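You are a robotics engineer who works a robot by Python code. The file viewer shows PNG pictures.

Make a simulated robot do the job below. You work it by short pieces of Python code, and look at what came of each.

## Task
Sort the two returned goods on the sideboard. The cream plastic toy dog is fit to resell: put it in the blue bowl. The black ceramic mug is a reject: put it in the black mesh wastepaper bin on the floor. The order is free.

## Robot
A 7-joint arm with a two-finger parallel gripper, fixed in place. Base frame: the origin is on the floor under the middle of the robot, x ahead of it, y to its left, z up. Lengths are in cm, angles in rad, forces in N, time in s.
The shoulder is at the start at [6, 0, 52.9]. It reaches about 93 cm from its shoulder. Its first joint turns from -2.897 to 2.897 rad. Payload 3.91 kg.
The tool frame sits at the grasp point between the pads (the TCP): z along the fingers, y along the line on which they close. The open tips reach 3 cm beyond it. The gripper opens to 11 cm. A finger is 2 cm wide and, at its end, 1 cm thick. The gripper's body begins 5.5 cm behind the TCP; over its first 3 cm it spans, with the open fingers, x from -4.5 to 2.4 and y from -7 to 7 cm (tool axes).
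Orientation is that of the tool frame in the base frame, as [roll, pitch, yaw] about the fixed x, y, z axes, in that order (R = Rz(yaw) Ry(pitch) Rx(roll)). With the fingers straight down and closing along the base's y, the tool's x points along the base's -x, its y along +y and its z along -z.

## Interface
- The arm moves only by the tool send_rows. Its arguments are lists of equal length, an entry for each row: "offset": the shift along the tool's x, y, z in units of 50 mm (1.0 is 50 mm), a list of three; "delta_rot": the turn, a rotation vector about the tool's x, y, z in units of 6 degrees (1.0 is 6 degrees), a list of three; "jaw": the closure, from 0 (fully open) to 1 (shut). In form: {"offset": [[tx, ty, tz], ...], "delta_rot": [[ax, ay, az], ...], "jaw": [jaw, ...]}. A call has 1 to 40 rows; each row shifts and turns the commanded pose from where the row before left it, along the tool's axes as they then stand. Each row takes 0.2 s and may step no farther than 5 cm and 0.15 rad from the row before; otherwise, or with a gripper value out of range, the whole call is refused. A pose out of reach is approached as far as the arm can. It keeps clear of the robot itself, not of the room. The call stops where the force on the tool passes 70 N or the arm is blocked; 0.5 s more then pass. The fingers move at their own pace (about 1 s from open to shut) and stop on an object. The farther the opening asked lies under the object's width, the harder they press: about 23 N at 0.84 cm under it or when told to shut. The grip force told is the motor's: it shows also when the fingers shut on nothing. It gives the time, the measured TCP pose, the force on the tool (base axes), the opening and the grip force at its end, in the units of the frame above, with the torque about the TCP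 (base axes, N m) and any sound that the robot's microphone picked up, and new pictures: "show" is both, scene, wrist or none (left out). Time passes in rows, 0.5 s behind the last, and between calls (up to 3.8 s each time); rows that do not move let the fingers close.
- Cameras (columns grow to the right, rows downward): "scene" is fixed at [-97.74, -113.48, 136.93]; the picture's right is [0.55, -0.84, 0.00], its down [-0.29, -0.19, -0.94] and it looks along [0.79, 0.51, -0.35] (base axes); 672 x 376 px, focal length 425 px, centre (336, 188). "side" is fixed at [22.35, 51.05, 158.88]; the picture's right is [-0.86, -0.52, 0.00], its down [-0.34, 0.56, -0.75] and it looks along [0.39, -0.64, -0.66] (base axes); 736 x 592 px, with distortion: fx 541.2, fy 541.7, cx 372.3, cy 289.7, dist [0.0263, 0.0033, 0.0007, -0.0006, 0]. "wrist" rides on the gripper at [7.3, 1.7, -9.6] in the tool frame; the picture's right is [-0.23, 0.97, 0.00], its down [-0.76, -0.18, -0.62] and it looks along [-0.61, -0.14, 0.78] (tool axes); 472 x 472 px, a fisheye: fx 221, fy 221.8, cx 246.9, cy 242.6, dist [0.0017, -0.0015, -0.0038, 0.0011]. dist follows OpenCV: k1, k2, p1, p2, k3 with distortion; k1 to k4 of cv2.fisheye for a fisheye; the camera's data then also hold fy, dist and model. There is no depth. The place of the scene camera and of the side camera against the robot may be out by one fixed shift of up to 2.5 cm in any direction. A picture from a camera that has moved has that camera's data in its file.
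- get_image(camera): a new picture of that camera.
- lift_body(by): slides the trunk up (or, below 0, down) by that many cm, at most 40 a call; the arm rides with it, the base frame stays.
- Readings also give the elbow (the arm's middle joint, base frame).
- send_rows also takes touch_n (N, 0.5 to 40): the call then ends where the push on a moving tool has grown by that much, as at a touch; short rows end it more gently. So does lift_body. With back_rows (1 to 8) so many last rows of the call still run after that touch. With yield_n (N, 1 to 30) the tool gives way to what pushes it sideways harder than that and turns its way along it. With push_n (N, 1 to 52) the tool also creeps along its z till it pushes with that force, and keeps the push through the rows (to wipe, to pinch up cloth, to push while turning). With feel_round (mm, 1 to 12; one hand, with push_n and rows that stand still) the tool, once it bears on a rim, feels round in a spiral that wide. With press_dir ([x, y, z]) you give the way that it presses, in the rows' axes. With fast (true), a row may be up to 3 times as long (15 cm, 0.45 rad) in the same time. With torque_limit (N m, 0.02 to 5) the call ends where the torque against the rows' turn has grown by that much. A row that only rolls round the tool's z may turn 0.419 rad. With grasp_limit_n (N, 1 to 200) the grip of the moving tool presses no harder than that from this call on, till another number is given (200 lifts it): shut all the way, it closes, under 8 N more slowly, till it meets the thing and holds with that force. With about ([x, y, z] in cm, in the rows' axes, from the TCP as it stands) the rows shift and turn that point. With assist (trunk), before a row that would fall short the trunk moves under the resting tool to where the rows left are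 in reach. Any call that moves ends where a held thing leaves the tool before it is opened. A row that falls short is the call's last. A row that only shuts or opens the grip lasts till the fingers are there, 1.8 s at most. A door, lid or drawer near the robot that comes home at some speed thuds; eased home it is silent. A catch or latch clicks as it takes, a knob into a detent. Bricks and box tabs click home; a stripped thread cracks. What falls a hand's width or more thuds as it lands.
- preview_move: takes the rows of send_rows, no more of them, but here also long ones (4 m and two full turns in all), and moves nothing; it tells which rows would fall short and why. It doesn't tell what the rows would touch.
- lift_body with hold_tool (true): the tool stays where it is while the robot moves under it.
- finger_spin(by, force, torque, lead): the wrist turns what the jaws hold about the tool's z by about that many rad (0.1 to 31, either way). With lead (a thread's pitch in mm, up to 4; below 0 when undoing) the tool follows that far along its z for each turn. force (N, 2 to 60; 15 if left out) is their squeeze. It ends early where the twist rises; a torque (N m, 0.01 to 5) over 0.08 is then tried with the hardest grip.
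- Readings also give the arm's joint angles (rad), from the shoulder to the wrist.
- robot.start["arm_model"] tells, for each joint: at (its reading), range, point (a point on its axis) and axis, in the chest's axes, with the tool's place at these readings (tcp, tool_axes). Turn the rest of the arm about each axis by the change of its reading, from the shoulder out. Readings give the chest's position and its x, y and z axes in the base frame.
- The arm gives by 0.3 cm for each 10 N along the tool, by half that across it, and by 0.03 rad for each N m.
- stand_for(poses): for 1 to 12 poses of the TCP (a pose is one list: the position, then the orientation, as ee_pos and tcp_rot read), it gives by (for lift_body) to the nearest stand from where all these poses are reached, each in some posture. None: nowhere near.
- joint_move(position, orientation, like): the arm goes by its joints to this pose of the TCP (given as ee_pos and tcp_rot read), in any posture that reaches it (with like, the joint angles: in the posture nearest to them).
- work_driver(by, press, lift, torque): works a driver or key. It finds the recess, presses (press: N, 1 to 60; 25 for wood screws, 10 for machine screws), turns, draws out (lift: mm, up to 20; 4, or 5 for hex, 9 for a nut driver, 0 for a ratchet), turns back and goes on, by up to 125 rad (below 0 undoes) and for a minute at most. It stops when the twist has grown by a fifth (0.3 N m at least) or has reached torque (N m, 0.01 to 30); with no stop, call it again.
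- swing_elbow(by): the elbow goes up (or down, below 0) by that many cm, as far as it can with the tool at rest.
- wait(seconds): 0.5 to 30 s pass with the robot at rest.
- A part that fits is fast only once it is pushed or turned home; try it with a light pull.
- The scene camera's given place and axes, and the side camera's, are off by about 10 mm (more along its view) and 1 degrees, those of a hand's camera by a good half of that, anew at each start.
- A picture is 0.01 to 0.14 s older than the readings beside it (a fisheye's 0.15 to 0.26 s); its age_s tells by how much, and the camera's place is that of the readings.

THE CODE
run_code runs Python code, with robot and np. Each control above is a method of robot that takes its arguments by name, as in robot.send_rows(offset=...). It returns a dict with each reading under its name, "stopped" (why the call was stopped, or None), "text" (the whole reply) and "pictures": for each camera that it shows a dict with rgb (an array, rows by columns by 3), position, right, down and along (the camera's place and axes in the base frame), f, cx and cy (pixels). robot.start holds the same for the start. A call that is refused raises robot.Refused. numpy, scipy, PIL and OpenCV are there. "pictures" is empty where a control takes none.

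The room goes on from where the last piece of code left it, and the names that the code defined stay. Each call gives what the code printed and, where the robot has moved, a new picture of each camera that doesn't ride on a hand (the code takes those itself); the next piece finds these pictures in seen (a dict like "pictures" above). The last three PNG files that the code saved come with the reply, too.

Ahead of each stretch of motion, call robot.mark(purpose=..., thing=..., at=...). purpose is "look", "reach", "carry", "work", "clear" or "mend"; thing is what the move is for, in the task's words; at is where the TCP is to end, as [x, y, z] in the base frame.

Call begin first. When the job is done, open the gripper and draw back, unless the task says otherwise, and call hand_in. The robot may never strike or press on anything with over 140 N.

Request:
begin()

```text
The code runs in /workdir/runs/start0.
t: 0.0
ee_pos: [43.5, -10.5, 83.13]
tcp_rot: [3.141, 0.0, -3.141]
force: [0.1, 0.2, 0.9]
wrist_torque: [-0.03, 0.01, -0.01]
finger_gap: 10.97
grip_force: 0.1
joint angles: [0.367, 0.084, 0.103, 1.19, -0.009, 1.868, -0.265]
elbow: [12.5, -2.13, 90.02]
trunk travel left (down, up): [-8.4, 10.6]
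chest position: [0.08, 0.02, 52.74]
chest axes: [[1.0, 0.0, -0.0013], [0.0, 1.0, -0.0006], [0.0013, 0.0006, 1.0]]
at 0 s; pictures: scene, side
```

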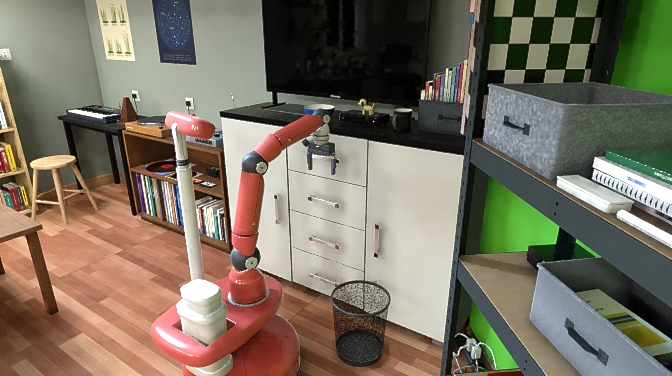

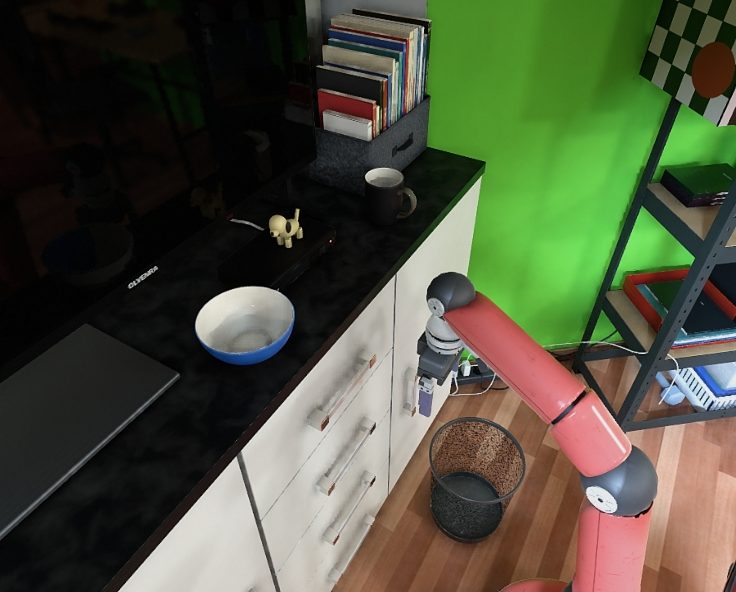

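```python
import numpy as np, cv2
from PIL import Image
st=robot.start
for k,v in st.items():
    if k not in('pictures',): print(k, v)
for c,p in st['pictures'].items():
    print(c,{k:(v if k!='rgb' else v.shape) for k,v in p.items()})
def crop(p,box,s,name,gamma=1.0):
    im=p['rgb'] if isinstance(p,dict) else p
    a=im[box[1]:box[3],box[0]:box[2]].astype(np.float32)/255
    a=(a**gamma*255).astype(np.uint8)
    a=cv2.resize(a,None,fx=s,fy=s,interpolation=cv2.INTER_CUBIC)
    Image.fromarray(a).save(name)
crop(st['pictures']['side'],(180,130,480,380),4,'a.png',0.6)
crop(st['pictures']['scene'],(280,70,480,190),6,'b.png',0.6)
w=robot.get_image(camera='wrist')
print(w.keys()); print(w['text'])
crop(w['pictures']['wrist'],(0,0,472,472),2,'c.png')
```

```text
stopped None
text t: 0.0
ee_pos: [43.5, -10.5, 83.13]
tcp_rot: [3.141, 0.0, -3.141]
force: [0.1, 0.2, 0.9]
wrist_torque: [-0.03, 0.01, -0.01]
finger_gap: 10.97
grip_force: 0.1
joint angles: [0.367, 0.084, 0.103, 1.19, -0.009, 1.868, -0.265]
elbow: [12.5, -2.13, 90.02]
trunk travel left (down, up): [-8.4, 10.6]
chest position: [0.08, 0.02, 52.74]
chest axes: [[1.0, 0.0, -0.0013], [0.0, 1.0, -0.0006], [0.0013, 0.0006, 1.0]]
t 0.0
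ee_pos [43.5, -10.5, 83.13]
tcp_rot [3.141, 0.0, -3.141]
force [0.1, 0.2, 0.9]
wrist_torque [-0.03, 0.01, -0.01]
finger_gap 10.97
grip_force 0.1
joint angles [0.367, 0.084, 0.103, 1.19, -0.009, 1.868, -0.265]
elbow [12.5, -2.13, 90.02]
trunk travel left (down, up) [-8.4, 10.6]
chest position [0.08, 0.02, 52.74]
chest axes [[1.0, 0.0, -0.0013], [0.0, 1.0, -0.0006], [0.0013, 0.0006, 1.0]]
arm_model {'at': [0.36634, 0.08412, 0.10315, 1.18944, -0.0089, 1.8682, -0.26616], 'range': [[-2.86234, 2.86234], [-1.46608, 2.05949], [-2.56563, 2.56563], [0.03491, 2.56563], [-2.86234, 2.86234], [-2.00713, 2.00713], [-3.00197, 3.00197]], 'point': [[5.95, -0.02, -16.72], [5.93, -0.03, 0.03], [6.8, -0.38, 11.22], [12.48, -2.16, 37.03], [21.59, -4.69, 43.92], [43.25, -10.6, 50.83], [43.27, -10.6, 43.83]], 'axis': [[0.0013, 0.0006, -1.0], [0.3582, 0.9336, 0.001], [0.0772, -0.0307, 0.9965], [0.2605, 0.9654, 0.0096], [0.922, -0.2517, 0.2943], [0.263, 0.9648, 0.0011], [0.0016, 0.0007, -1.0]], 'slides': [False, False, False, False, False, False, False], 'tcp': [43.29, -10.59, 30.33], 'tool_axes': [[-1.0, 0.0, -0.0016], [0.0, 1.0, 0.0007], [0.0016, 0.0007, -1.0]]}
scene {'position': array([ -97.74, -113.48,  136.93]), 'right': array([ 0.5456, -0.838 ,  0.    ]), 'down': array([-0.2894, -0.1884, -0.9385]), 'along': array([ 0.7865,  0.512 , -0.3453]), 'f': 425.0, 'cx': 336.0, 'cy': 188.0, 'age_s': 0.092, 'rgb': (376, 672, 3)}
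wrist {'position': array([36.29, -8.77, 92.68]), 'right': array([ 0.2281,  0.9736, -0.    ]), 'down': array([ 0.7627, -0.1787,  0.6215]), 'along': array([ 0.6052, -0.1418, -0.7834]), 'f': 221.0, 'cx': 246.9, 'cy': 242.6, 'fy': 221.8, 'dist': array([ 0.0017, -0.0015, -0.0038,  0.0011]), 'model': 'fisheye', 'age_s': 0.18, 'rgb': (472, 472, 3)}
side {'position': array([ 22.35,  51.05, 158.88]), 'right': array([-0.8555, -0.5179,  0.    ]), 'down': array([-0.3412,  0.5636, -0.7523]), 'along': array([ 0.3896, -0.6436, -0.6588]), 'f': 541.2, 'cx': 372.3, 'cy': 289.7, 'fy': 541.7, 'dist': array([ 0.0263,  0.0033,  0.0007, -0.0006,  0.    ]), 'model': 'radial', 'age_s': 0.082, 'rgb': (592, 736, 3)}
dict_keys(['stopped', 'text', 'taken', 'pictures'])
taken
at 0 s; pictures: a.png, b.png, c.png
```

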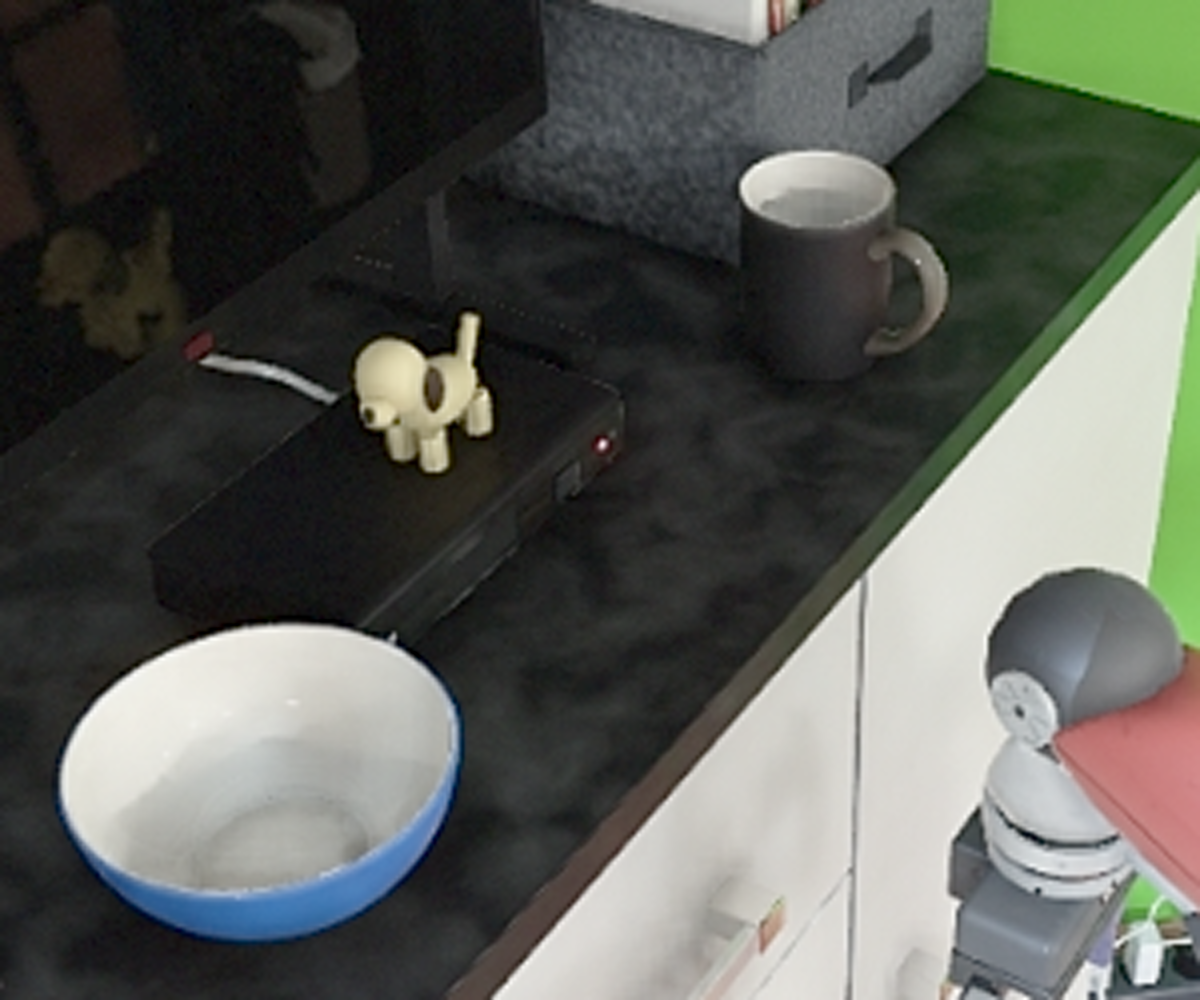

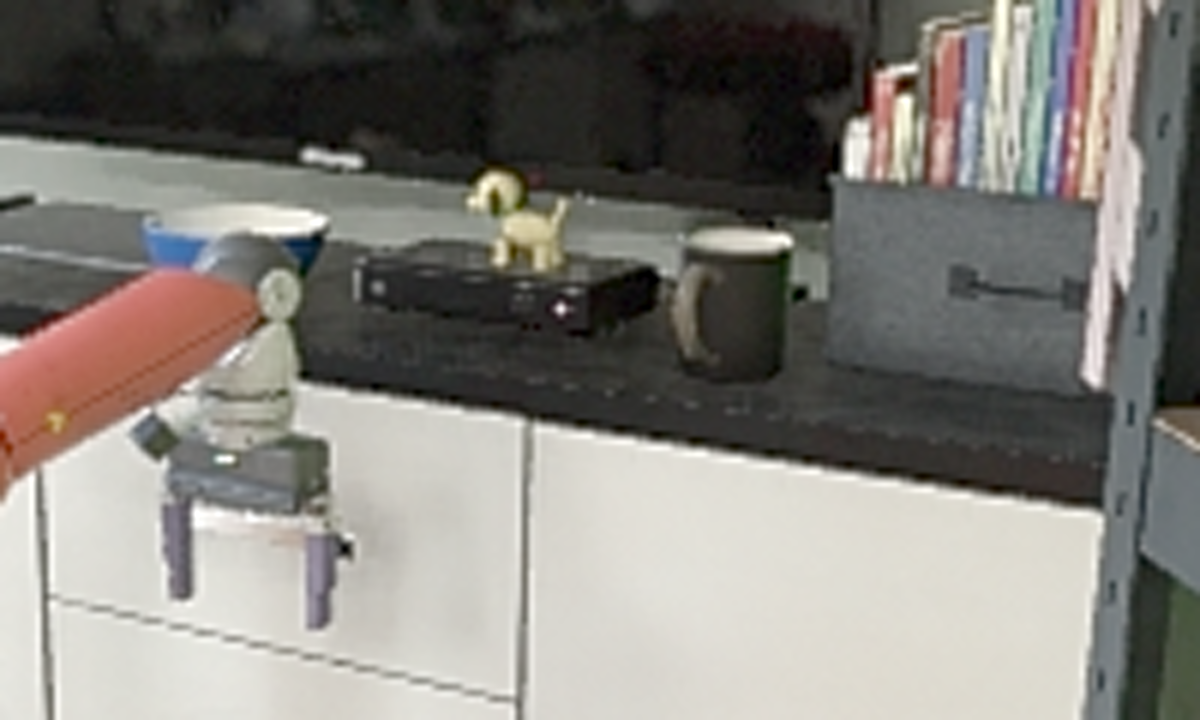

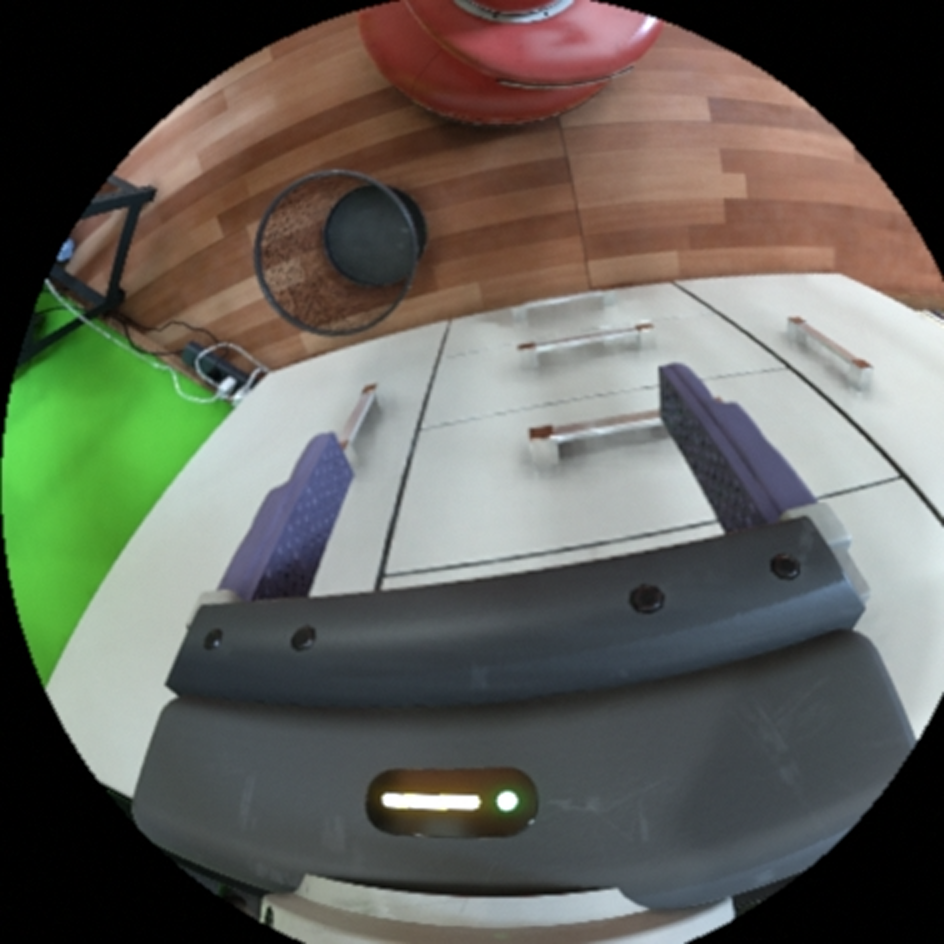

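```python
from scipy.spatial.transform import Rotation as Rot
from scipy.optimize import least_squares
def avg(cam,n=6):
    ps=[robot.get_image(camera=cam)['pictures'][cam] for _ in range(n)]
    p=dict(ps[0]); p['rgb']=np.mean([q['rgb'].astype(np.float32) for q in ps],0)
    return p
S0=avg('side',8); C0=avg('scene',8); W0=avg('wrist',4)
def camR(p):
    M=np.array([p['right'],p['down'],p['along']]); u,s,vt=np.linalg.svd(M); return u@vt
def Kof(p): return np.array([[p['f'],0,p['cx']],[0,p.get('fy',p['f']),p['cy']],[0,0,1.]])
def proj(p,X):
    X=np.atleast_2d(np.array(X,float)); Y=(X-p['position'])@camR(p).T
    m=p.get('model')
    if m=='fisheye':
        r=np.hypot(Y[:,0],Y[:,1]); th=np.arctan2(r,Y[:,2]); k=p['dist']
        td=th*(1+k[0]*th**2+k[1]*th**4+k[2]*th**6+k[3]*th**8)
        return np.c_[p['f']*td*Y[:,0]/r+p['cx'],p['fy']*td*Y[:,1]/r+p['cy']]
    d=np.array(p['dist']) if m=='radial' else np.zeros(5)
    return cv2.projectPoints(Y,np.zeros(3),np.zeros(3),Kof(p),d)[0][:,0]
def ray(p,uv):
    uv=np.array(uv,float); m=p.get('model')
    if m=='fisheye':
        x=(uv[0]-p['cx'])/p['f']; y=(uv[1]-p['cy'])/p['fy']; td=np.hypot(x,y); th=td;k=p['dist']
        for _ in range(20): th=td/(1+k[0]*th**2+k[1]*th**4+k[2]*th**6+k[3]*th**8)
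        v=np.array([np.sin(th)*x/td,np.sin(th)*y/td,np.cos(th)])
    else:
        d=np.array(p['dist']) if m=='radial' else np.zeros(5)
        q=cv2.undistortPoints(uv.reshape(1,1,2),Kof(p),d)[0,0]; v=np.array([q[0],q[1],1.])
    v=camR(p).T@v; return v/np.linalg.norm(v)
def tri(*obs):
    A=np.zeros((3,3));b=np.zeros(3)
    for p,uv in obs:
        d=ray(p,uv);M=np.eye(3)-np.outer(d,d);A+=M;b+=M@p['position']
    X=np.linalg.solve(A,b)
    return X.round(2),[ (proj(p,X)[0]-uv).round(1) for p,uv in obs]
def onz(p,uv,z,ax=2):
    d=ray(p,uv);return p['position']+d*(z-p['position'][ax])/d[ax]
def gcrop(p,box,s,name,gamma=1.0,step=10,pts=None,lines=None):
    im=p['rgb']
    a=np.clip(im[box[1]:box[3],box[0]:box[2]].astype(np.float32)/255,0,1)
    a=(a**gamma*255).astype(np.uint8)
    a=np.ascontiguousarray(cv2.resize(a,None,fx=s,fy=s,interpolation=cv2.INTER_CUBIC))
    T=lambda u,v:(int(round((u-box[0]+.5)*s-.5)),int(round((v-box[1]+.5)*s-.5)))
    if step:
      for u in range((box[0]//step+1)*step,box[2],step):
        x=T(u,0)[0]; cv2.line(a,(x,0),(x,8),(255,255,0),1); cv2.putText(a,str(u),(x-12,20),0,0.4,(255,255,0),1)
        for v in range((box[1]//step+1)*step,box[3],step): cv2.circle(a,T(u,v),1,(0,255,255),-1)
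      for v in range((box[1]//step+1)*step,box[3],step):
        y=T(0,v)[1]; cv2.line(a,(0,y),(8,y),(255,255,0),1); cv2.putText(a,str(v),(10,y+4),0,0.4,(255,255,0),1)
    if pts is not None:
        for q in proj(p,pts): cv2.circle(a,T(*q),2,(255,0,255),-1)
    if lines is not None:
        for L in lines:
            q=np.array([T(*x) for x in proj(p,L)],np.int32); cv2.polylines(a,[q],False,(255,0,0),1)
    Image.fromarray(a).save(name)
gcrop(S0,(250,150,430,270),7,'a.png',0.55)
gcrop(C0,(295,85,425,180),10,'b.png',0.55)
gcrop(S0,(390,260,560,560),4,'c.png',0.7,step=20)
```

```text
at 0 s; pictures: a.png, b.png, c.png
```

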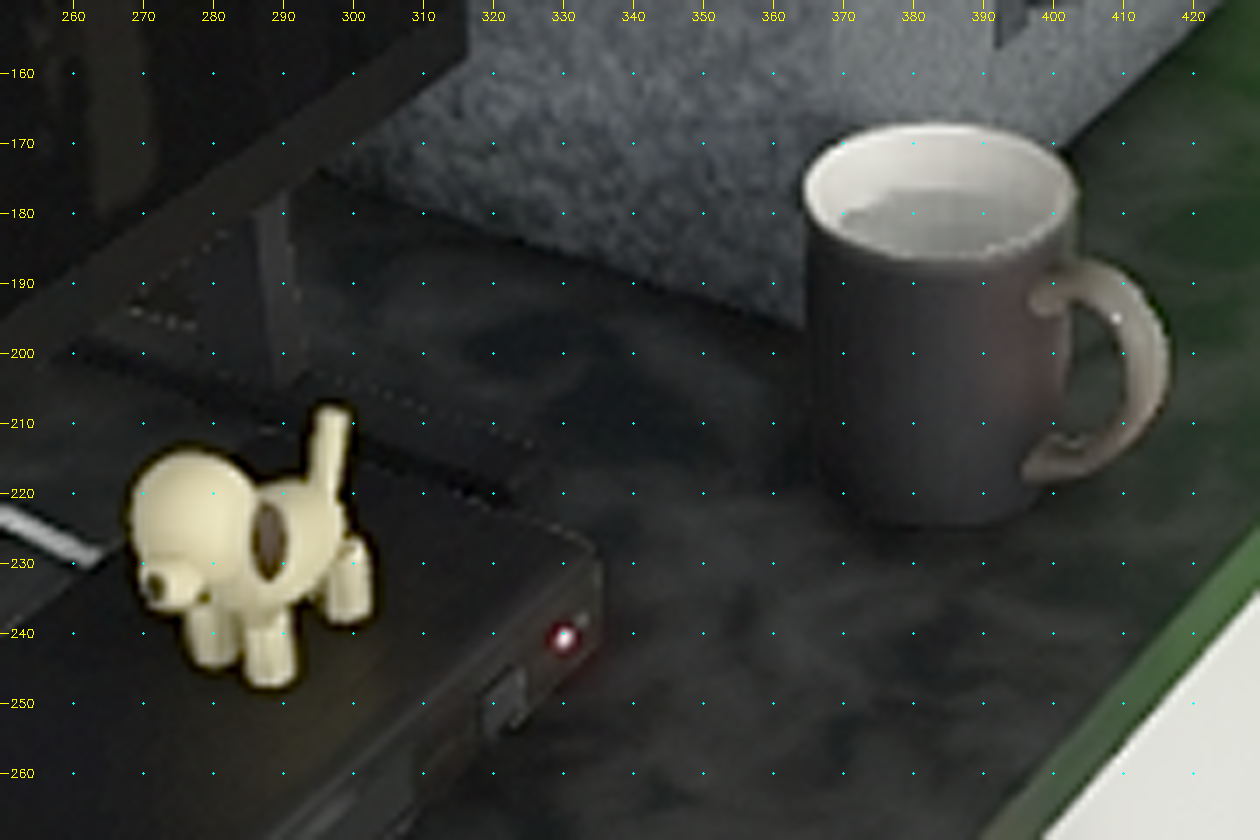

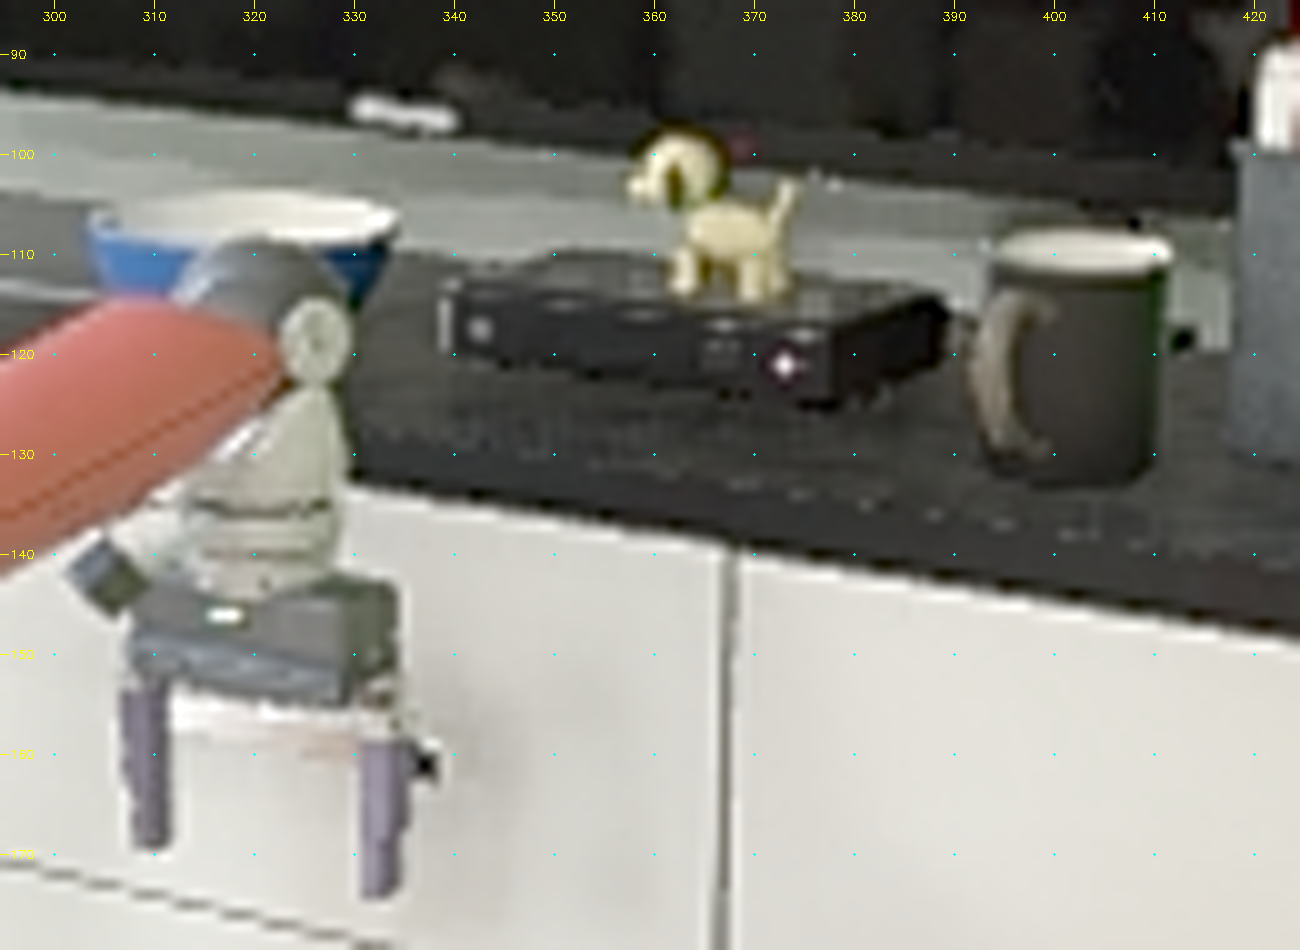

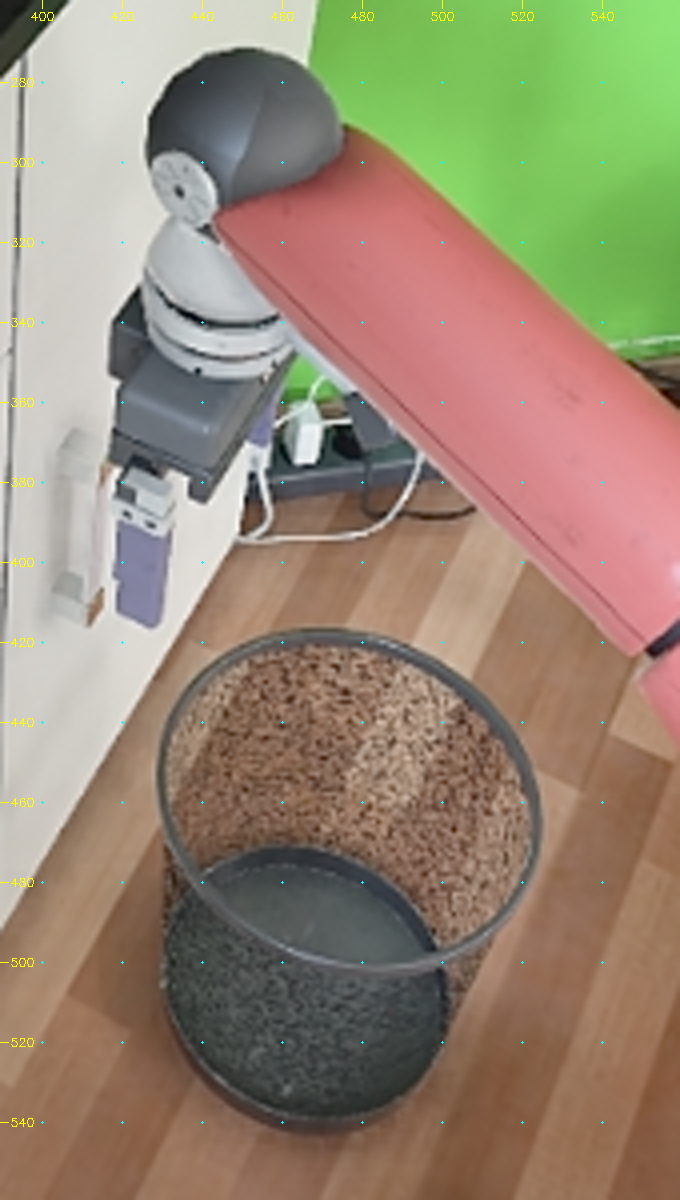

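```python
print('led',tri((S0,(330,240.6)),(C0,(373,121))))
print('tail',tri((S0,(297,208.5)),(C0,(373.5,103))))
print('head',tri((S0,(277,222.8)),(C0,(363,101.7))))
print('frontfoot',tri((S0,(288.3,246)),(C0,(363,114))))
print('rearfoot',tri((S0,(299.3,237)),(C0,(369.6,114.3))))
print('mug rim',tri((S0,(383.8,176.9)),(C0,(402.7,109.7))))
print('bowl rim',tri((S0,(244.7,319.5)),(C0,(319,106.4))))
print('finger',tri((S0,(424,415)),(C0,(309.7,169.4))))
print('door gap top',tri((S0,(395.5,274)),(C0,(367.6,139.3))))
tips=np.array([[43.5,-10.5+6,80.13],[43.5,-10.5-6,80.13]])
print(proj(S0,tips),proj(C0,tips),proj(W0,tips))
gcrop(C0,(280,180,460,376),6,'a.png',0.8,step=10)
gcrop(W0,(110,70,350,250),5,'b.png',0.8,step=10)
gcrop(S0,(180,270,440,592),4,'c.png',0.8,step=20)
```

```text
led (array([ 75.5 , -20.1 ,  96.59]), [array([-1.1, -8.2]), array([-2.1,  2.9])])
tail (array([ 80.74, -17.36, 103.89]), [array([-1.1, -8.9]), array([-1.9,  3.1])])
head (array([ 80.9 , -11.52, 103.99]), [array([-1.3, -9.3]), array([-2.,  3.])])
frontfoot (array([ 79.67, -12.38,  98.49]), [array([-1.2, -8.3]), array([-1.9,  2.7])])
rearfoot (array([ 79.72, -15.89,  98.57]), [array([-1.2, -8.8]), array([-2.1,  3. ])])
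mug rim (array([ 72.57, -36.26, 103.77]), [array([-0.6, -7.6]), array([-1.9,  3.1])])
bowl rim (array([ 71.83,   8.48, 101.08]), [array([ -2.2, -13.1]), array([-2.8,  3.2])])
finger (array([45.68, -4.65, 78.66]), [array([-2.4, -8.8]), array([-2.9,  2.1])])
door gap top (array([ 62.77, -24.18,  90.88]), [array([-1.5, -9.3]), array([-2.8,  3.3])])
[[432.6408814  407.00689425]
 [460.61836637 362.79195667]] [[303.47955867 169.54392071]
 [326.06950014 174.24267808]] [[334.83000451 195.99458179]
 [165.81933528 229.87384907]]
at 0 s; pictures: a.png, b.png, c.png
```

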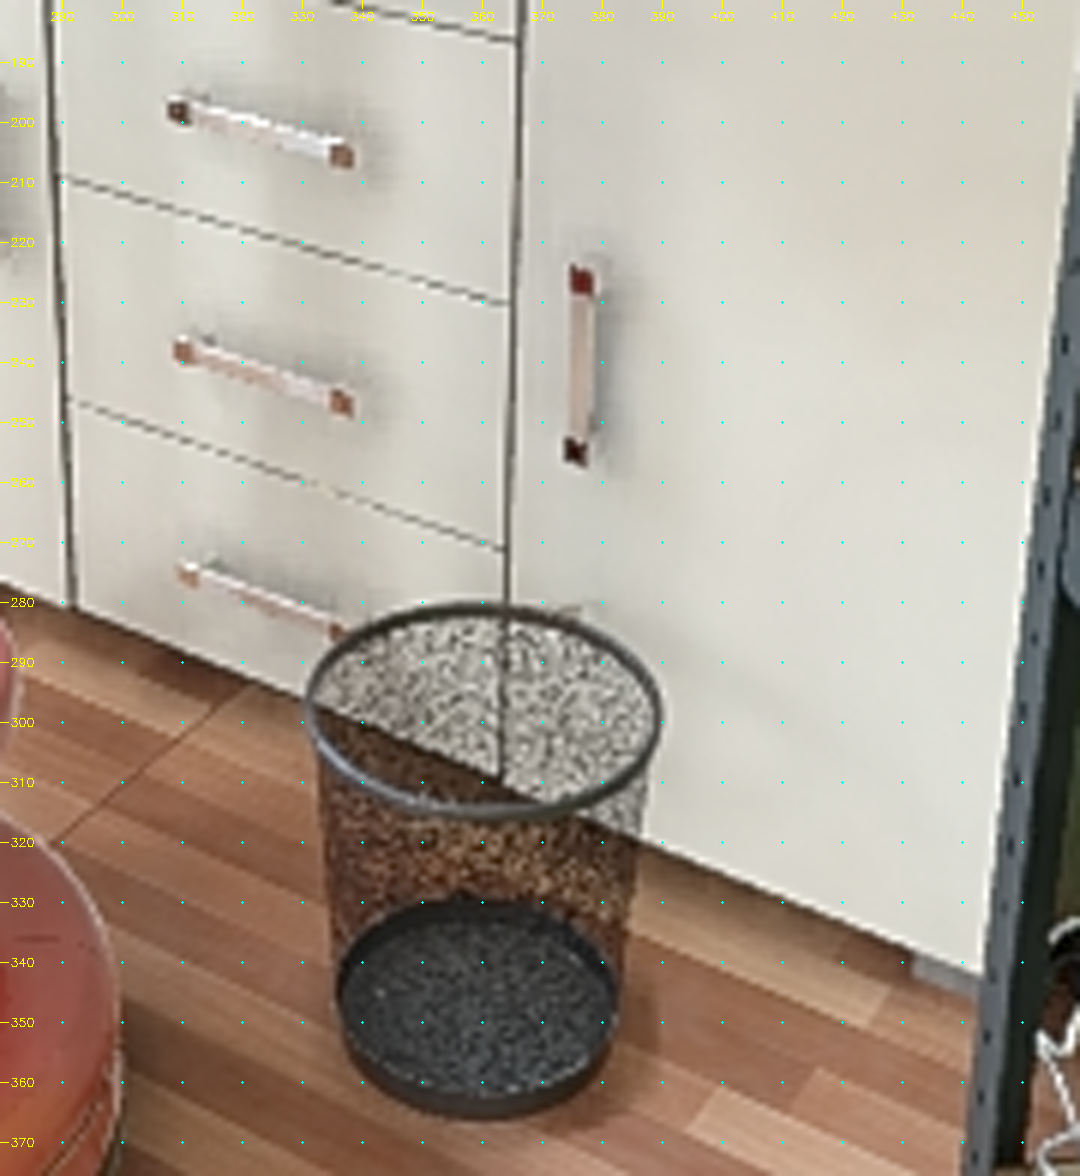

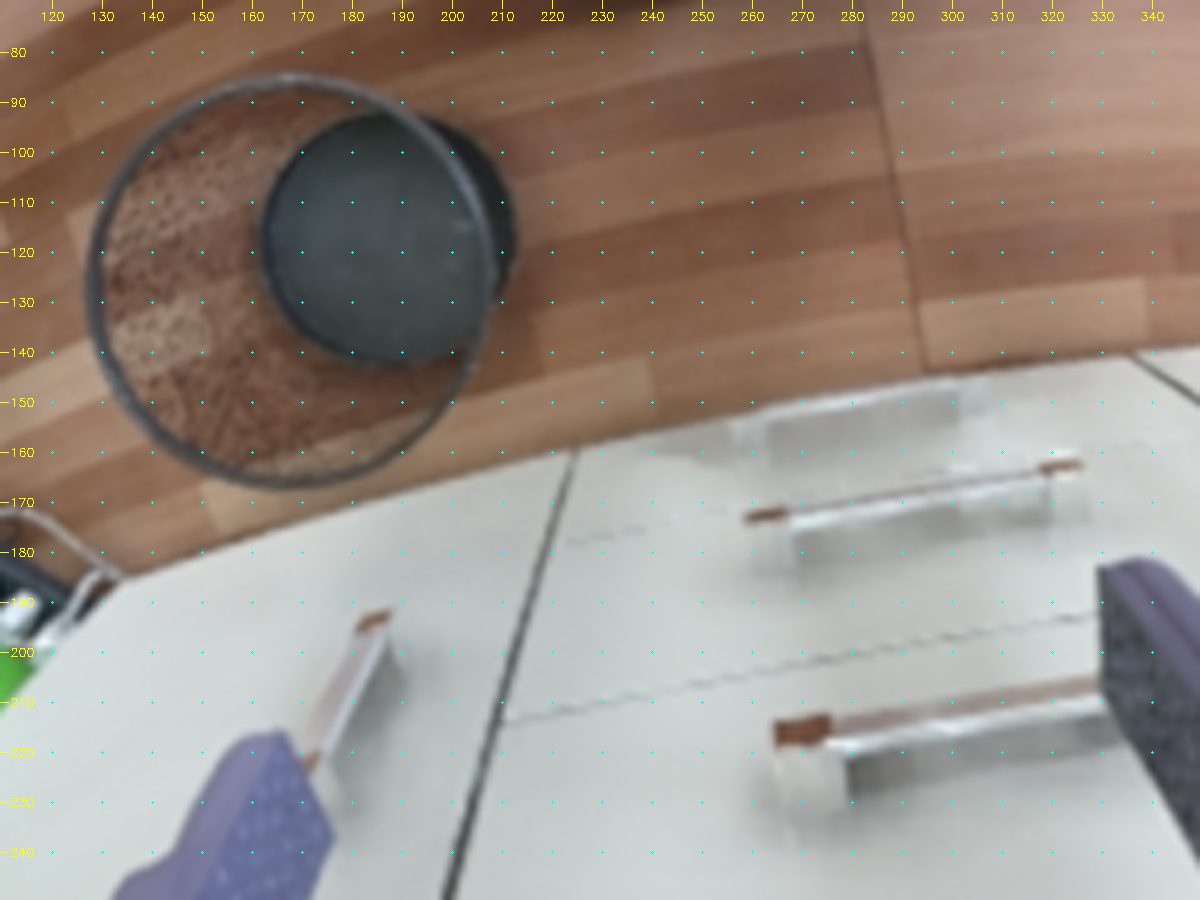

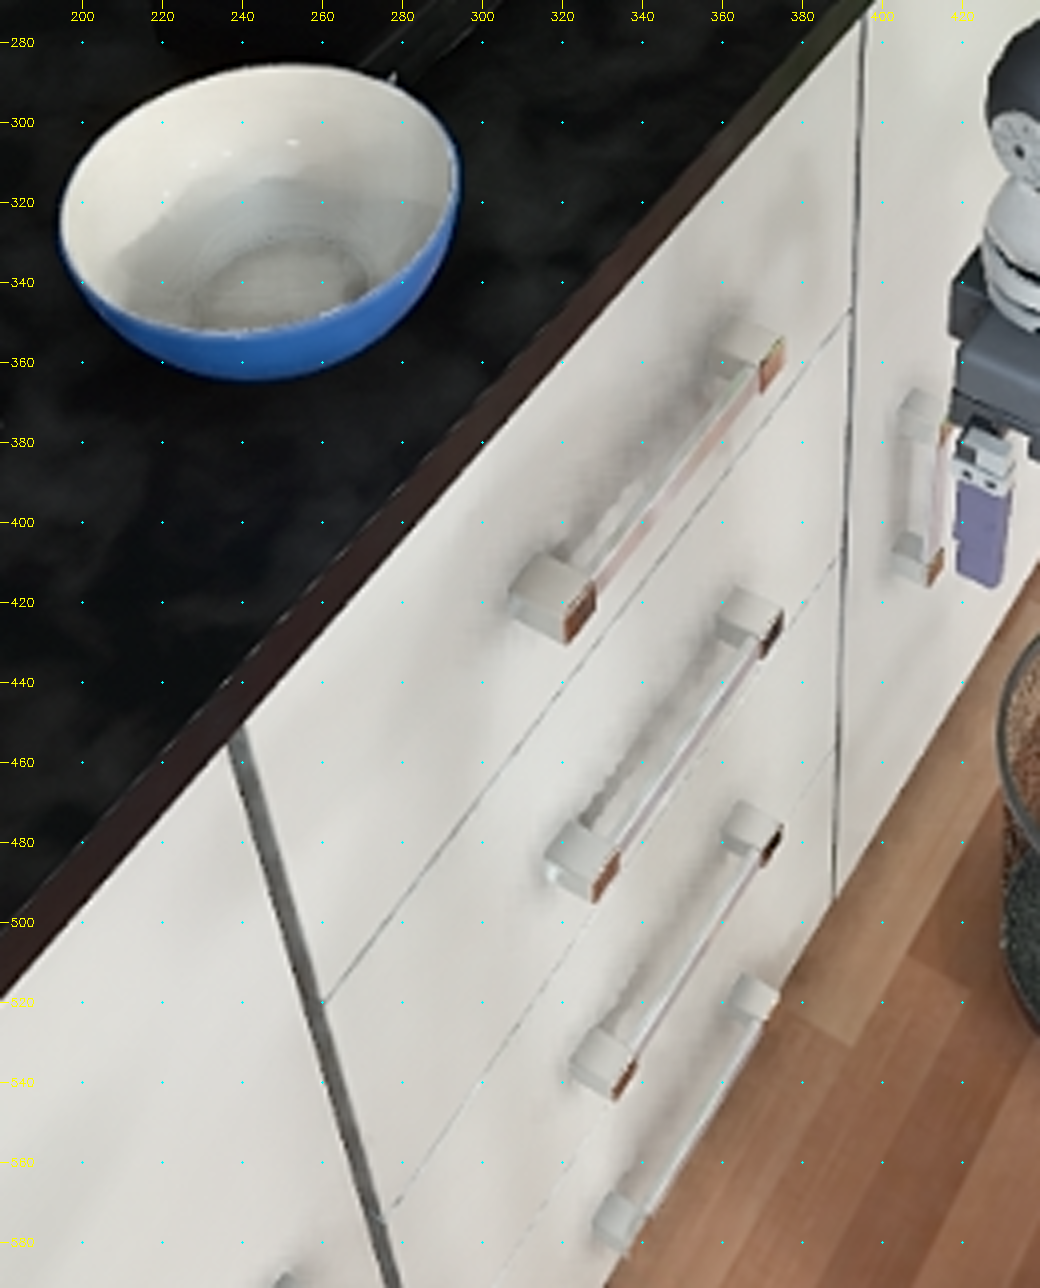

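```python
def adj(p,v):
    q=dict(p); R=Rot.from_rotvec(v[3:6]).as_matrix(); M=camR(p)@R.T
    q['position']=p['position']+v[:3]; q['right'],q['down'],q['along']=M; return q
def Rof(r): return Rot.from_euler('xyz',r).as_matrix()
def adjw(p,v):
    Rt=p['Rt']; return adj(p,np.r_[Rt@v[:3],Rt@v[3:6]])
W0['Rt']=Rof(st['tcp_rot'])
P={ 'g12':dict(S=(392.5,346.5),C=(366,186.5),W0=(190.2,287.8)),
'g23':dict(S=(390.3,407.5),C=(365,230.5),W0=(209.3,214.5)),
'g34':dict(S=(388.8,455),C=(364.2,271.5),W0=(218.7,179)),
'gb':dict(S=(388,495),C=(363.3,309.5),W0=(224.5,159.5)),
'l12':dict(S=(259.5,521.5),C=(287.3,169),W0=(451,238)),
'l23':dict(S=(274,576),C=(289,209),W0=(394,184)),
'lb':dict(C=(292,281),W0=(335.5,140.3)),
'h2r':dict(S=(372.3,427.5),C=(336.5,205.5),W0=(270.3,215.5)),
'h2l':dict(S=(330.7,488.5),C=(309.3,198.2)),
'h3r':dict(S=(372.2,481),C=(336.5,246.7),W0=(263,172.6)),
'h3l':dict(S=(335.5,539),C=(310.1,238.1),W0=(321.6,162.8)),
'h1r':dict(S=(372.4,360.5),C=(337,161.2)),
'dhb':dict(S=(413.3,411),C=(375.5,254.8),W0=(184,193.7)),
'led':dict(S=(330,240.6),C=(373,121)),
'tail':dict(S=(297,208.5),C=(373.5,103)),
'head':dict(S=(277,222.8),C=(363,101.7)),
'nose':dict(S=(271.7,233.4),C=(357.3,103.2)),
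'ff':dict(S=(288.3,246),C=(363,114)),
'rf':dict(S=(299.3,237),C=(369.6,114.3)),
'mugrim':dict(S=(383.8,176.9),C=(402.7,109.7)),
'logo':dict(S=(143,277),C=(335,95.8)),
}
WC={'W0':W0}
known=[('S',[43.5,-4.2,80.13],(424,415)),('C',[43.5,-4.5,80.13],(309.7,169.4)),('C',[43.5,-16.5,80.13],(332.4,174.2)),
 ('W0',[42.5,-5.0,80.13],(329,183)),('W0',[44.5,-5.0,80.13],(329.5,208)),('W0',[42.5,-16,80.13],(167,216)),('W0',[44.5,-16,80.13],(176.5,236.5))]
def pix(box,s,pts): return [((x+.5)/s-.5+box[0],(y+.5)/s-.5+box[1]) for x,y in pts]
circ={'binrim':dict(S=pix((390,260),4,[(161,770),(320,636),(540,820),(390,968),(220,675),(470,690),(220,895),(495,920)]),
  C=pix((280,180),6,[(310,703),(480,609),(658,715),(490,813),(370,636),(600,643),(370,782),(600,787)]),
  W0=pix((110,70),5,[(93,290),(290,80),(488,280),(290,483),(150,142),(430,140),(150,425),(430,421)])),
 'binbase':dict(S=pix((390,260),4,[(163,985),(290,847),(451,1005),(320,1122),(400,897),(205,1070)]),
  C=pix((280,180),6,[(336,995),(475,897),(619,995),(480,1100)]),
  W0=pix((110,70),5,[(260,235),(390,366),(300,148),(298,325),(370,112)])),
 'bowl':dict(S=pix((180,270),4,[(60,222),(290,64),(461,180),(220,335),(150,100),(400,92),(380,285),(100,298)]),
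  C=pix((295,85),10,[(88,217),(401,214),(250,192),(320,238)]))}
c0={'binrim':[40,-35,30,13],'binbase':[40,-35,2,11],'bowl':[70,8,102,8]}
def BA(verbose=True):
    names=list(P); cn=list(circ)
    def cams(x):
        d={'S':adj(S0,np.r_[x[0:3]+x[18:21],x[3:6]]),'C':adj(C0,np.r_[x[6:9]+x[18:21],x[9:12]])}
        for k,w in WC.items(): d[k]=adjw(w,x[12:18])
        return d
    cm=cams(np.zeros(21))
    x0=np.r_[np.zeros(21),4,6,np.concatenate([tri(*[(cm[c],uv) for c,uv in P[n].items()])[0] for n in names]),np.concatenate([c0[c] for c in cn])]
    def f(x):
        cm=cams(x); r=[x[0:3]/.7,x[3:6]/.012,x[6:9]/.7,x[9:12]/.012,x[12:15]/.35,x[15:18]/.007,x[18:21]/1.2]
        for i,n in enumerate(names):
            for c,uv in P[n].items(): r.append((proj(cm[c],x[23+3*i:26+3*i])[0]-uv)/.7)
        for c,X,uv in known: r.append((proj(cm[c],X)[0]-uv)/(2 if c[0]=='W' else .8))
        j6=np.array([43.43,-10.52,103.6]);a6=np.array([.263,.9648,0]); el=np.array([12.55,-2.13,89.9]); a4=np.array([.2605,.9654,.0096])
        r+= [(proj(cm['S'],j6+a6*x[21])[0]-(434.2,307.2))/1.,(proj(cm['C'],j6-a6*x[21])[0]-(326.3,118.8))/.8]
        r+= [(proj(cm['S'],el+a4*x[22])[0]-(601,499))/3.,(proj(cm['C'],el-a4*x[22])[0]-(261.5,167))/2]
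        o=23+3*len(names)
        for i,n in enumerate(cn):
            c_=x[o+4*i:o+4*i+4]
            for c,l in circ[n].items():
                t=np.linspace(0,2*np.pi,121); q=proj(cm[c],np.c_[c_[0]+c_[3]*np.cos(t),c_[1]+c_[3]*np.sin(t),0*t+c_[2]])
                for uv in l:
                    m=(q[1:]+q[:-1])/2; j=np.argmin(np.linalg.norm(m-uv,axis=1)); e=q[j+1]-q[j]; e/=np.linalg.norm(e); dd=uv-q[j]
                    r.append([(e[0]*dd[1]-e[1]*dd[0])/.7])
            if n=='binbase': r.append([(c_[2]-2.2)/1.])
        return np.concatenate(r)
    s=least_squares(f,x0,loss='soft_l1',x_scale='jac',max_nfev=60); x=s.x
    out={n:x[23+3*i:26+3*i] for i,n in enumerate(names)}; o=23+3*len(names)
    out.update({n:x[o+4*i:o+4*i+4] for i,n in enumerate(cn)})
    if verbose:
        print('rms',np.sqrt(np.mean(s.fun**2)),'max',abs(s.fun).max()); print(x[:23].round(3))
        for k,v in out.items(): print(k,v.round(2))
    return x,cams(x),out
xb,cm,out=BA()
```

```text
rms 0.4637824211127549 max 2.2716969078523706
[-2.710e-01 -4.480e-01  5.350e-01 -1.000e-03 -6.000e-03 -1.500e-02
  9.600e-02  5.130e-01 -1.690e-01 -7.000e-03  1.000e-03  1.300e-02
 -8.200e-02 -4.800e-02 -4.100e-02  5.000e-03 -1.000e-03 -3.000e-03
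 -5.040e-01  1.060e-01  9.980e-01  3.873e+00  5.038e+00]
g12 [ 60.29 -23.66  70.76]
g23 [ 60.46 -23.67  48.41]
g34 [ 60.6  -24.    26.16]
gb [ 60.67 -24.23   3.94]
l12 [60.49 22.73 70.66]
l23 [60.82 22.74 48.26]
lb [60.86 22.77  3.7 ]
h2r [57.36 -9.58 59.2 ]
h2l [57.49  6.76 59.09]
h3r [57.54 -9.6  36.95]
h3l [57.64  6.66 36.78]
h1r [57.37 -9.76 81.18]
dhb [ 57.44 -31.55  39.44]
led [ 72.5  -19.37  98.28]
tail [ 77.52 -16.55 105.58]
head [ 77.71 -10.8  105.66]
nose [ 77.01  -8.27 105.09]
ff [ 76.62 -11.75 100.27]
rf [ 76.6  -15.17 100.27]
mugrim [ 69.45 -35.24 105.4 ]
logo [ 87.09  11.63 105.26]
binrim [ 38.99 -34.45  28.02  12.61]
binbase [ 39.27 -34.6    1.82  10.87]
bowl [ 69.06   8.85 102.73   7.45]
at 0 s; pictures: none, as the robot has not moved
```

```python
S,C=cm['S'],cm['C']
def circle(c,r,z,n=60):
    t=np.linspace(0,2*np.pi,n); return np.c_[c[0]+r*np.cos(t),c[1]+r*np.sin(t),0*t+z]
print('mug rim L/R',onz(S,(364.4,176.5),105.4),onz(S,(403.2,177.5),105.4))
print('top edge', [onz(S,uv,59.8,0).round(1) for uv in [(236.5,440),(280,392),(200,480),(485,162)]], onz(C,(395,137),59.8,0),onz(C,(369,133),59.8,0))
print('handle outer',tri((S,(415.5,201)),(C,(393.3,121.5))))
print('handle top att',tri((S,(398,192)),(C,(399,115.5))))
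print('handle bot att',tri((S,(396.5,216)),(C,(398.5,129.5))))
print('tv corner',tri((S,(316,158)),(C,(419,107))))
print('stb corner',tri((S,(335,229)),(C,(377.5,118))), tri((S,(277.5,288)),(C,(339,113))))
print('box corner',tri((S,(369,142)),(C,(418.3,99.3))))
L=[circle((69.45,-35.24),4.0,105.4),circle((69.45,-35.24),4.0,96.5),circle((69.06,8.85),7.45,102.7),circle((69.06,8.85),3,96.8)]
gcrop(S,(180,130,480,380),4,'a.png',0.5,step=20,lines=L)
gcrop(C,(295,85,425,180),10,'b.png',0.55,lines=L)
gcrop(S,(0,0,736,592),2,'c.png',0.45,step=50)
```

```text
mug rim L/R [ 72.92315917 -33.35359151 105.4       ] [ 65.87480653 -36.92793411 105.4       ]
top edge [array([59.8, 23.1, 95.6]), array([59.8, 13.5, 95.4]), array([59.8, 30.1, 95.7]), array([ 59.8, -69.9,  95.4])] [ 59.8        -37.04210547  95.78329711] [ 59.8       -24.601104   95.8169055]
handle outer (array([ 61.88, -34.99, 101.89]), [array([0.1, 1.1]), array([ 0.3, -0.4])])
handle top att (array([ 66.09, -35.14, 103.29]), [array([-0.2, -1.7]), array([-0.5,  0.7])])
handle bot att (array([ 66.31, -35.22,  97.3 ]), [array([-0.2, -1.3]), array([-0.4,  0.5])])
tv corner (array([ 86.52, -35.66, 104.65]), [array([0.2, 1.4]), array([ 0.3, -0.6])])
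stb corner (array([ 72.66, -21.51,  99.81]), [array([-0.1, -0.6]), array([-0.2,  0.2])]) (array([ 71.18,  -1.43, 100.18]), [array([-0.1, -0.7]), array([-0.2,  0.2])])
box corner (array([ 75.47, -39.59, 109.66]), [array([0. , 0.1]), array([ 0. , -0.1])])
at 0 s; pictures: a.png, b.png, c.png
```

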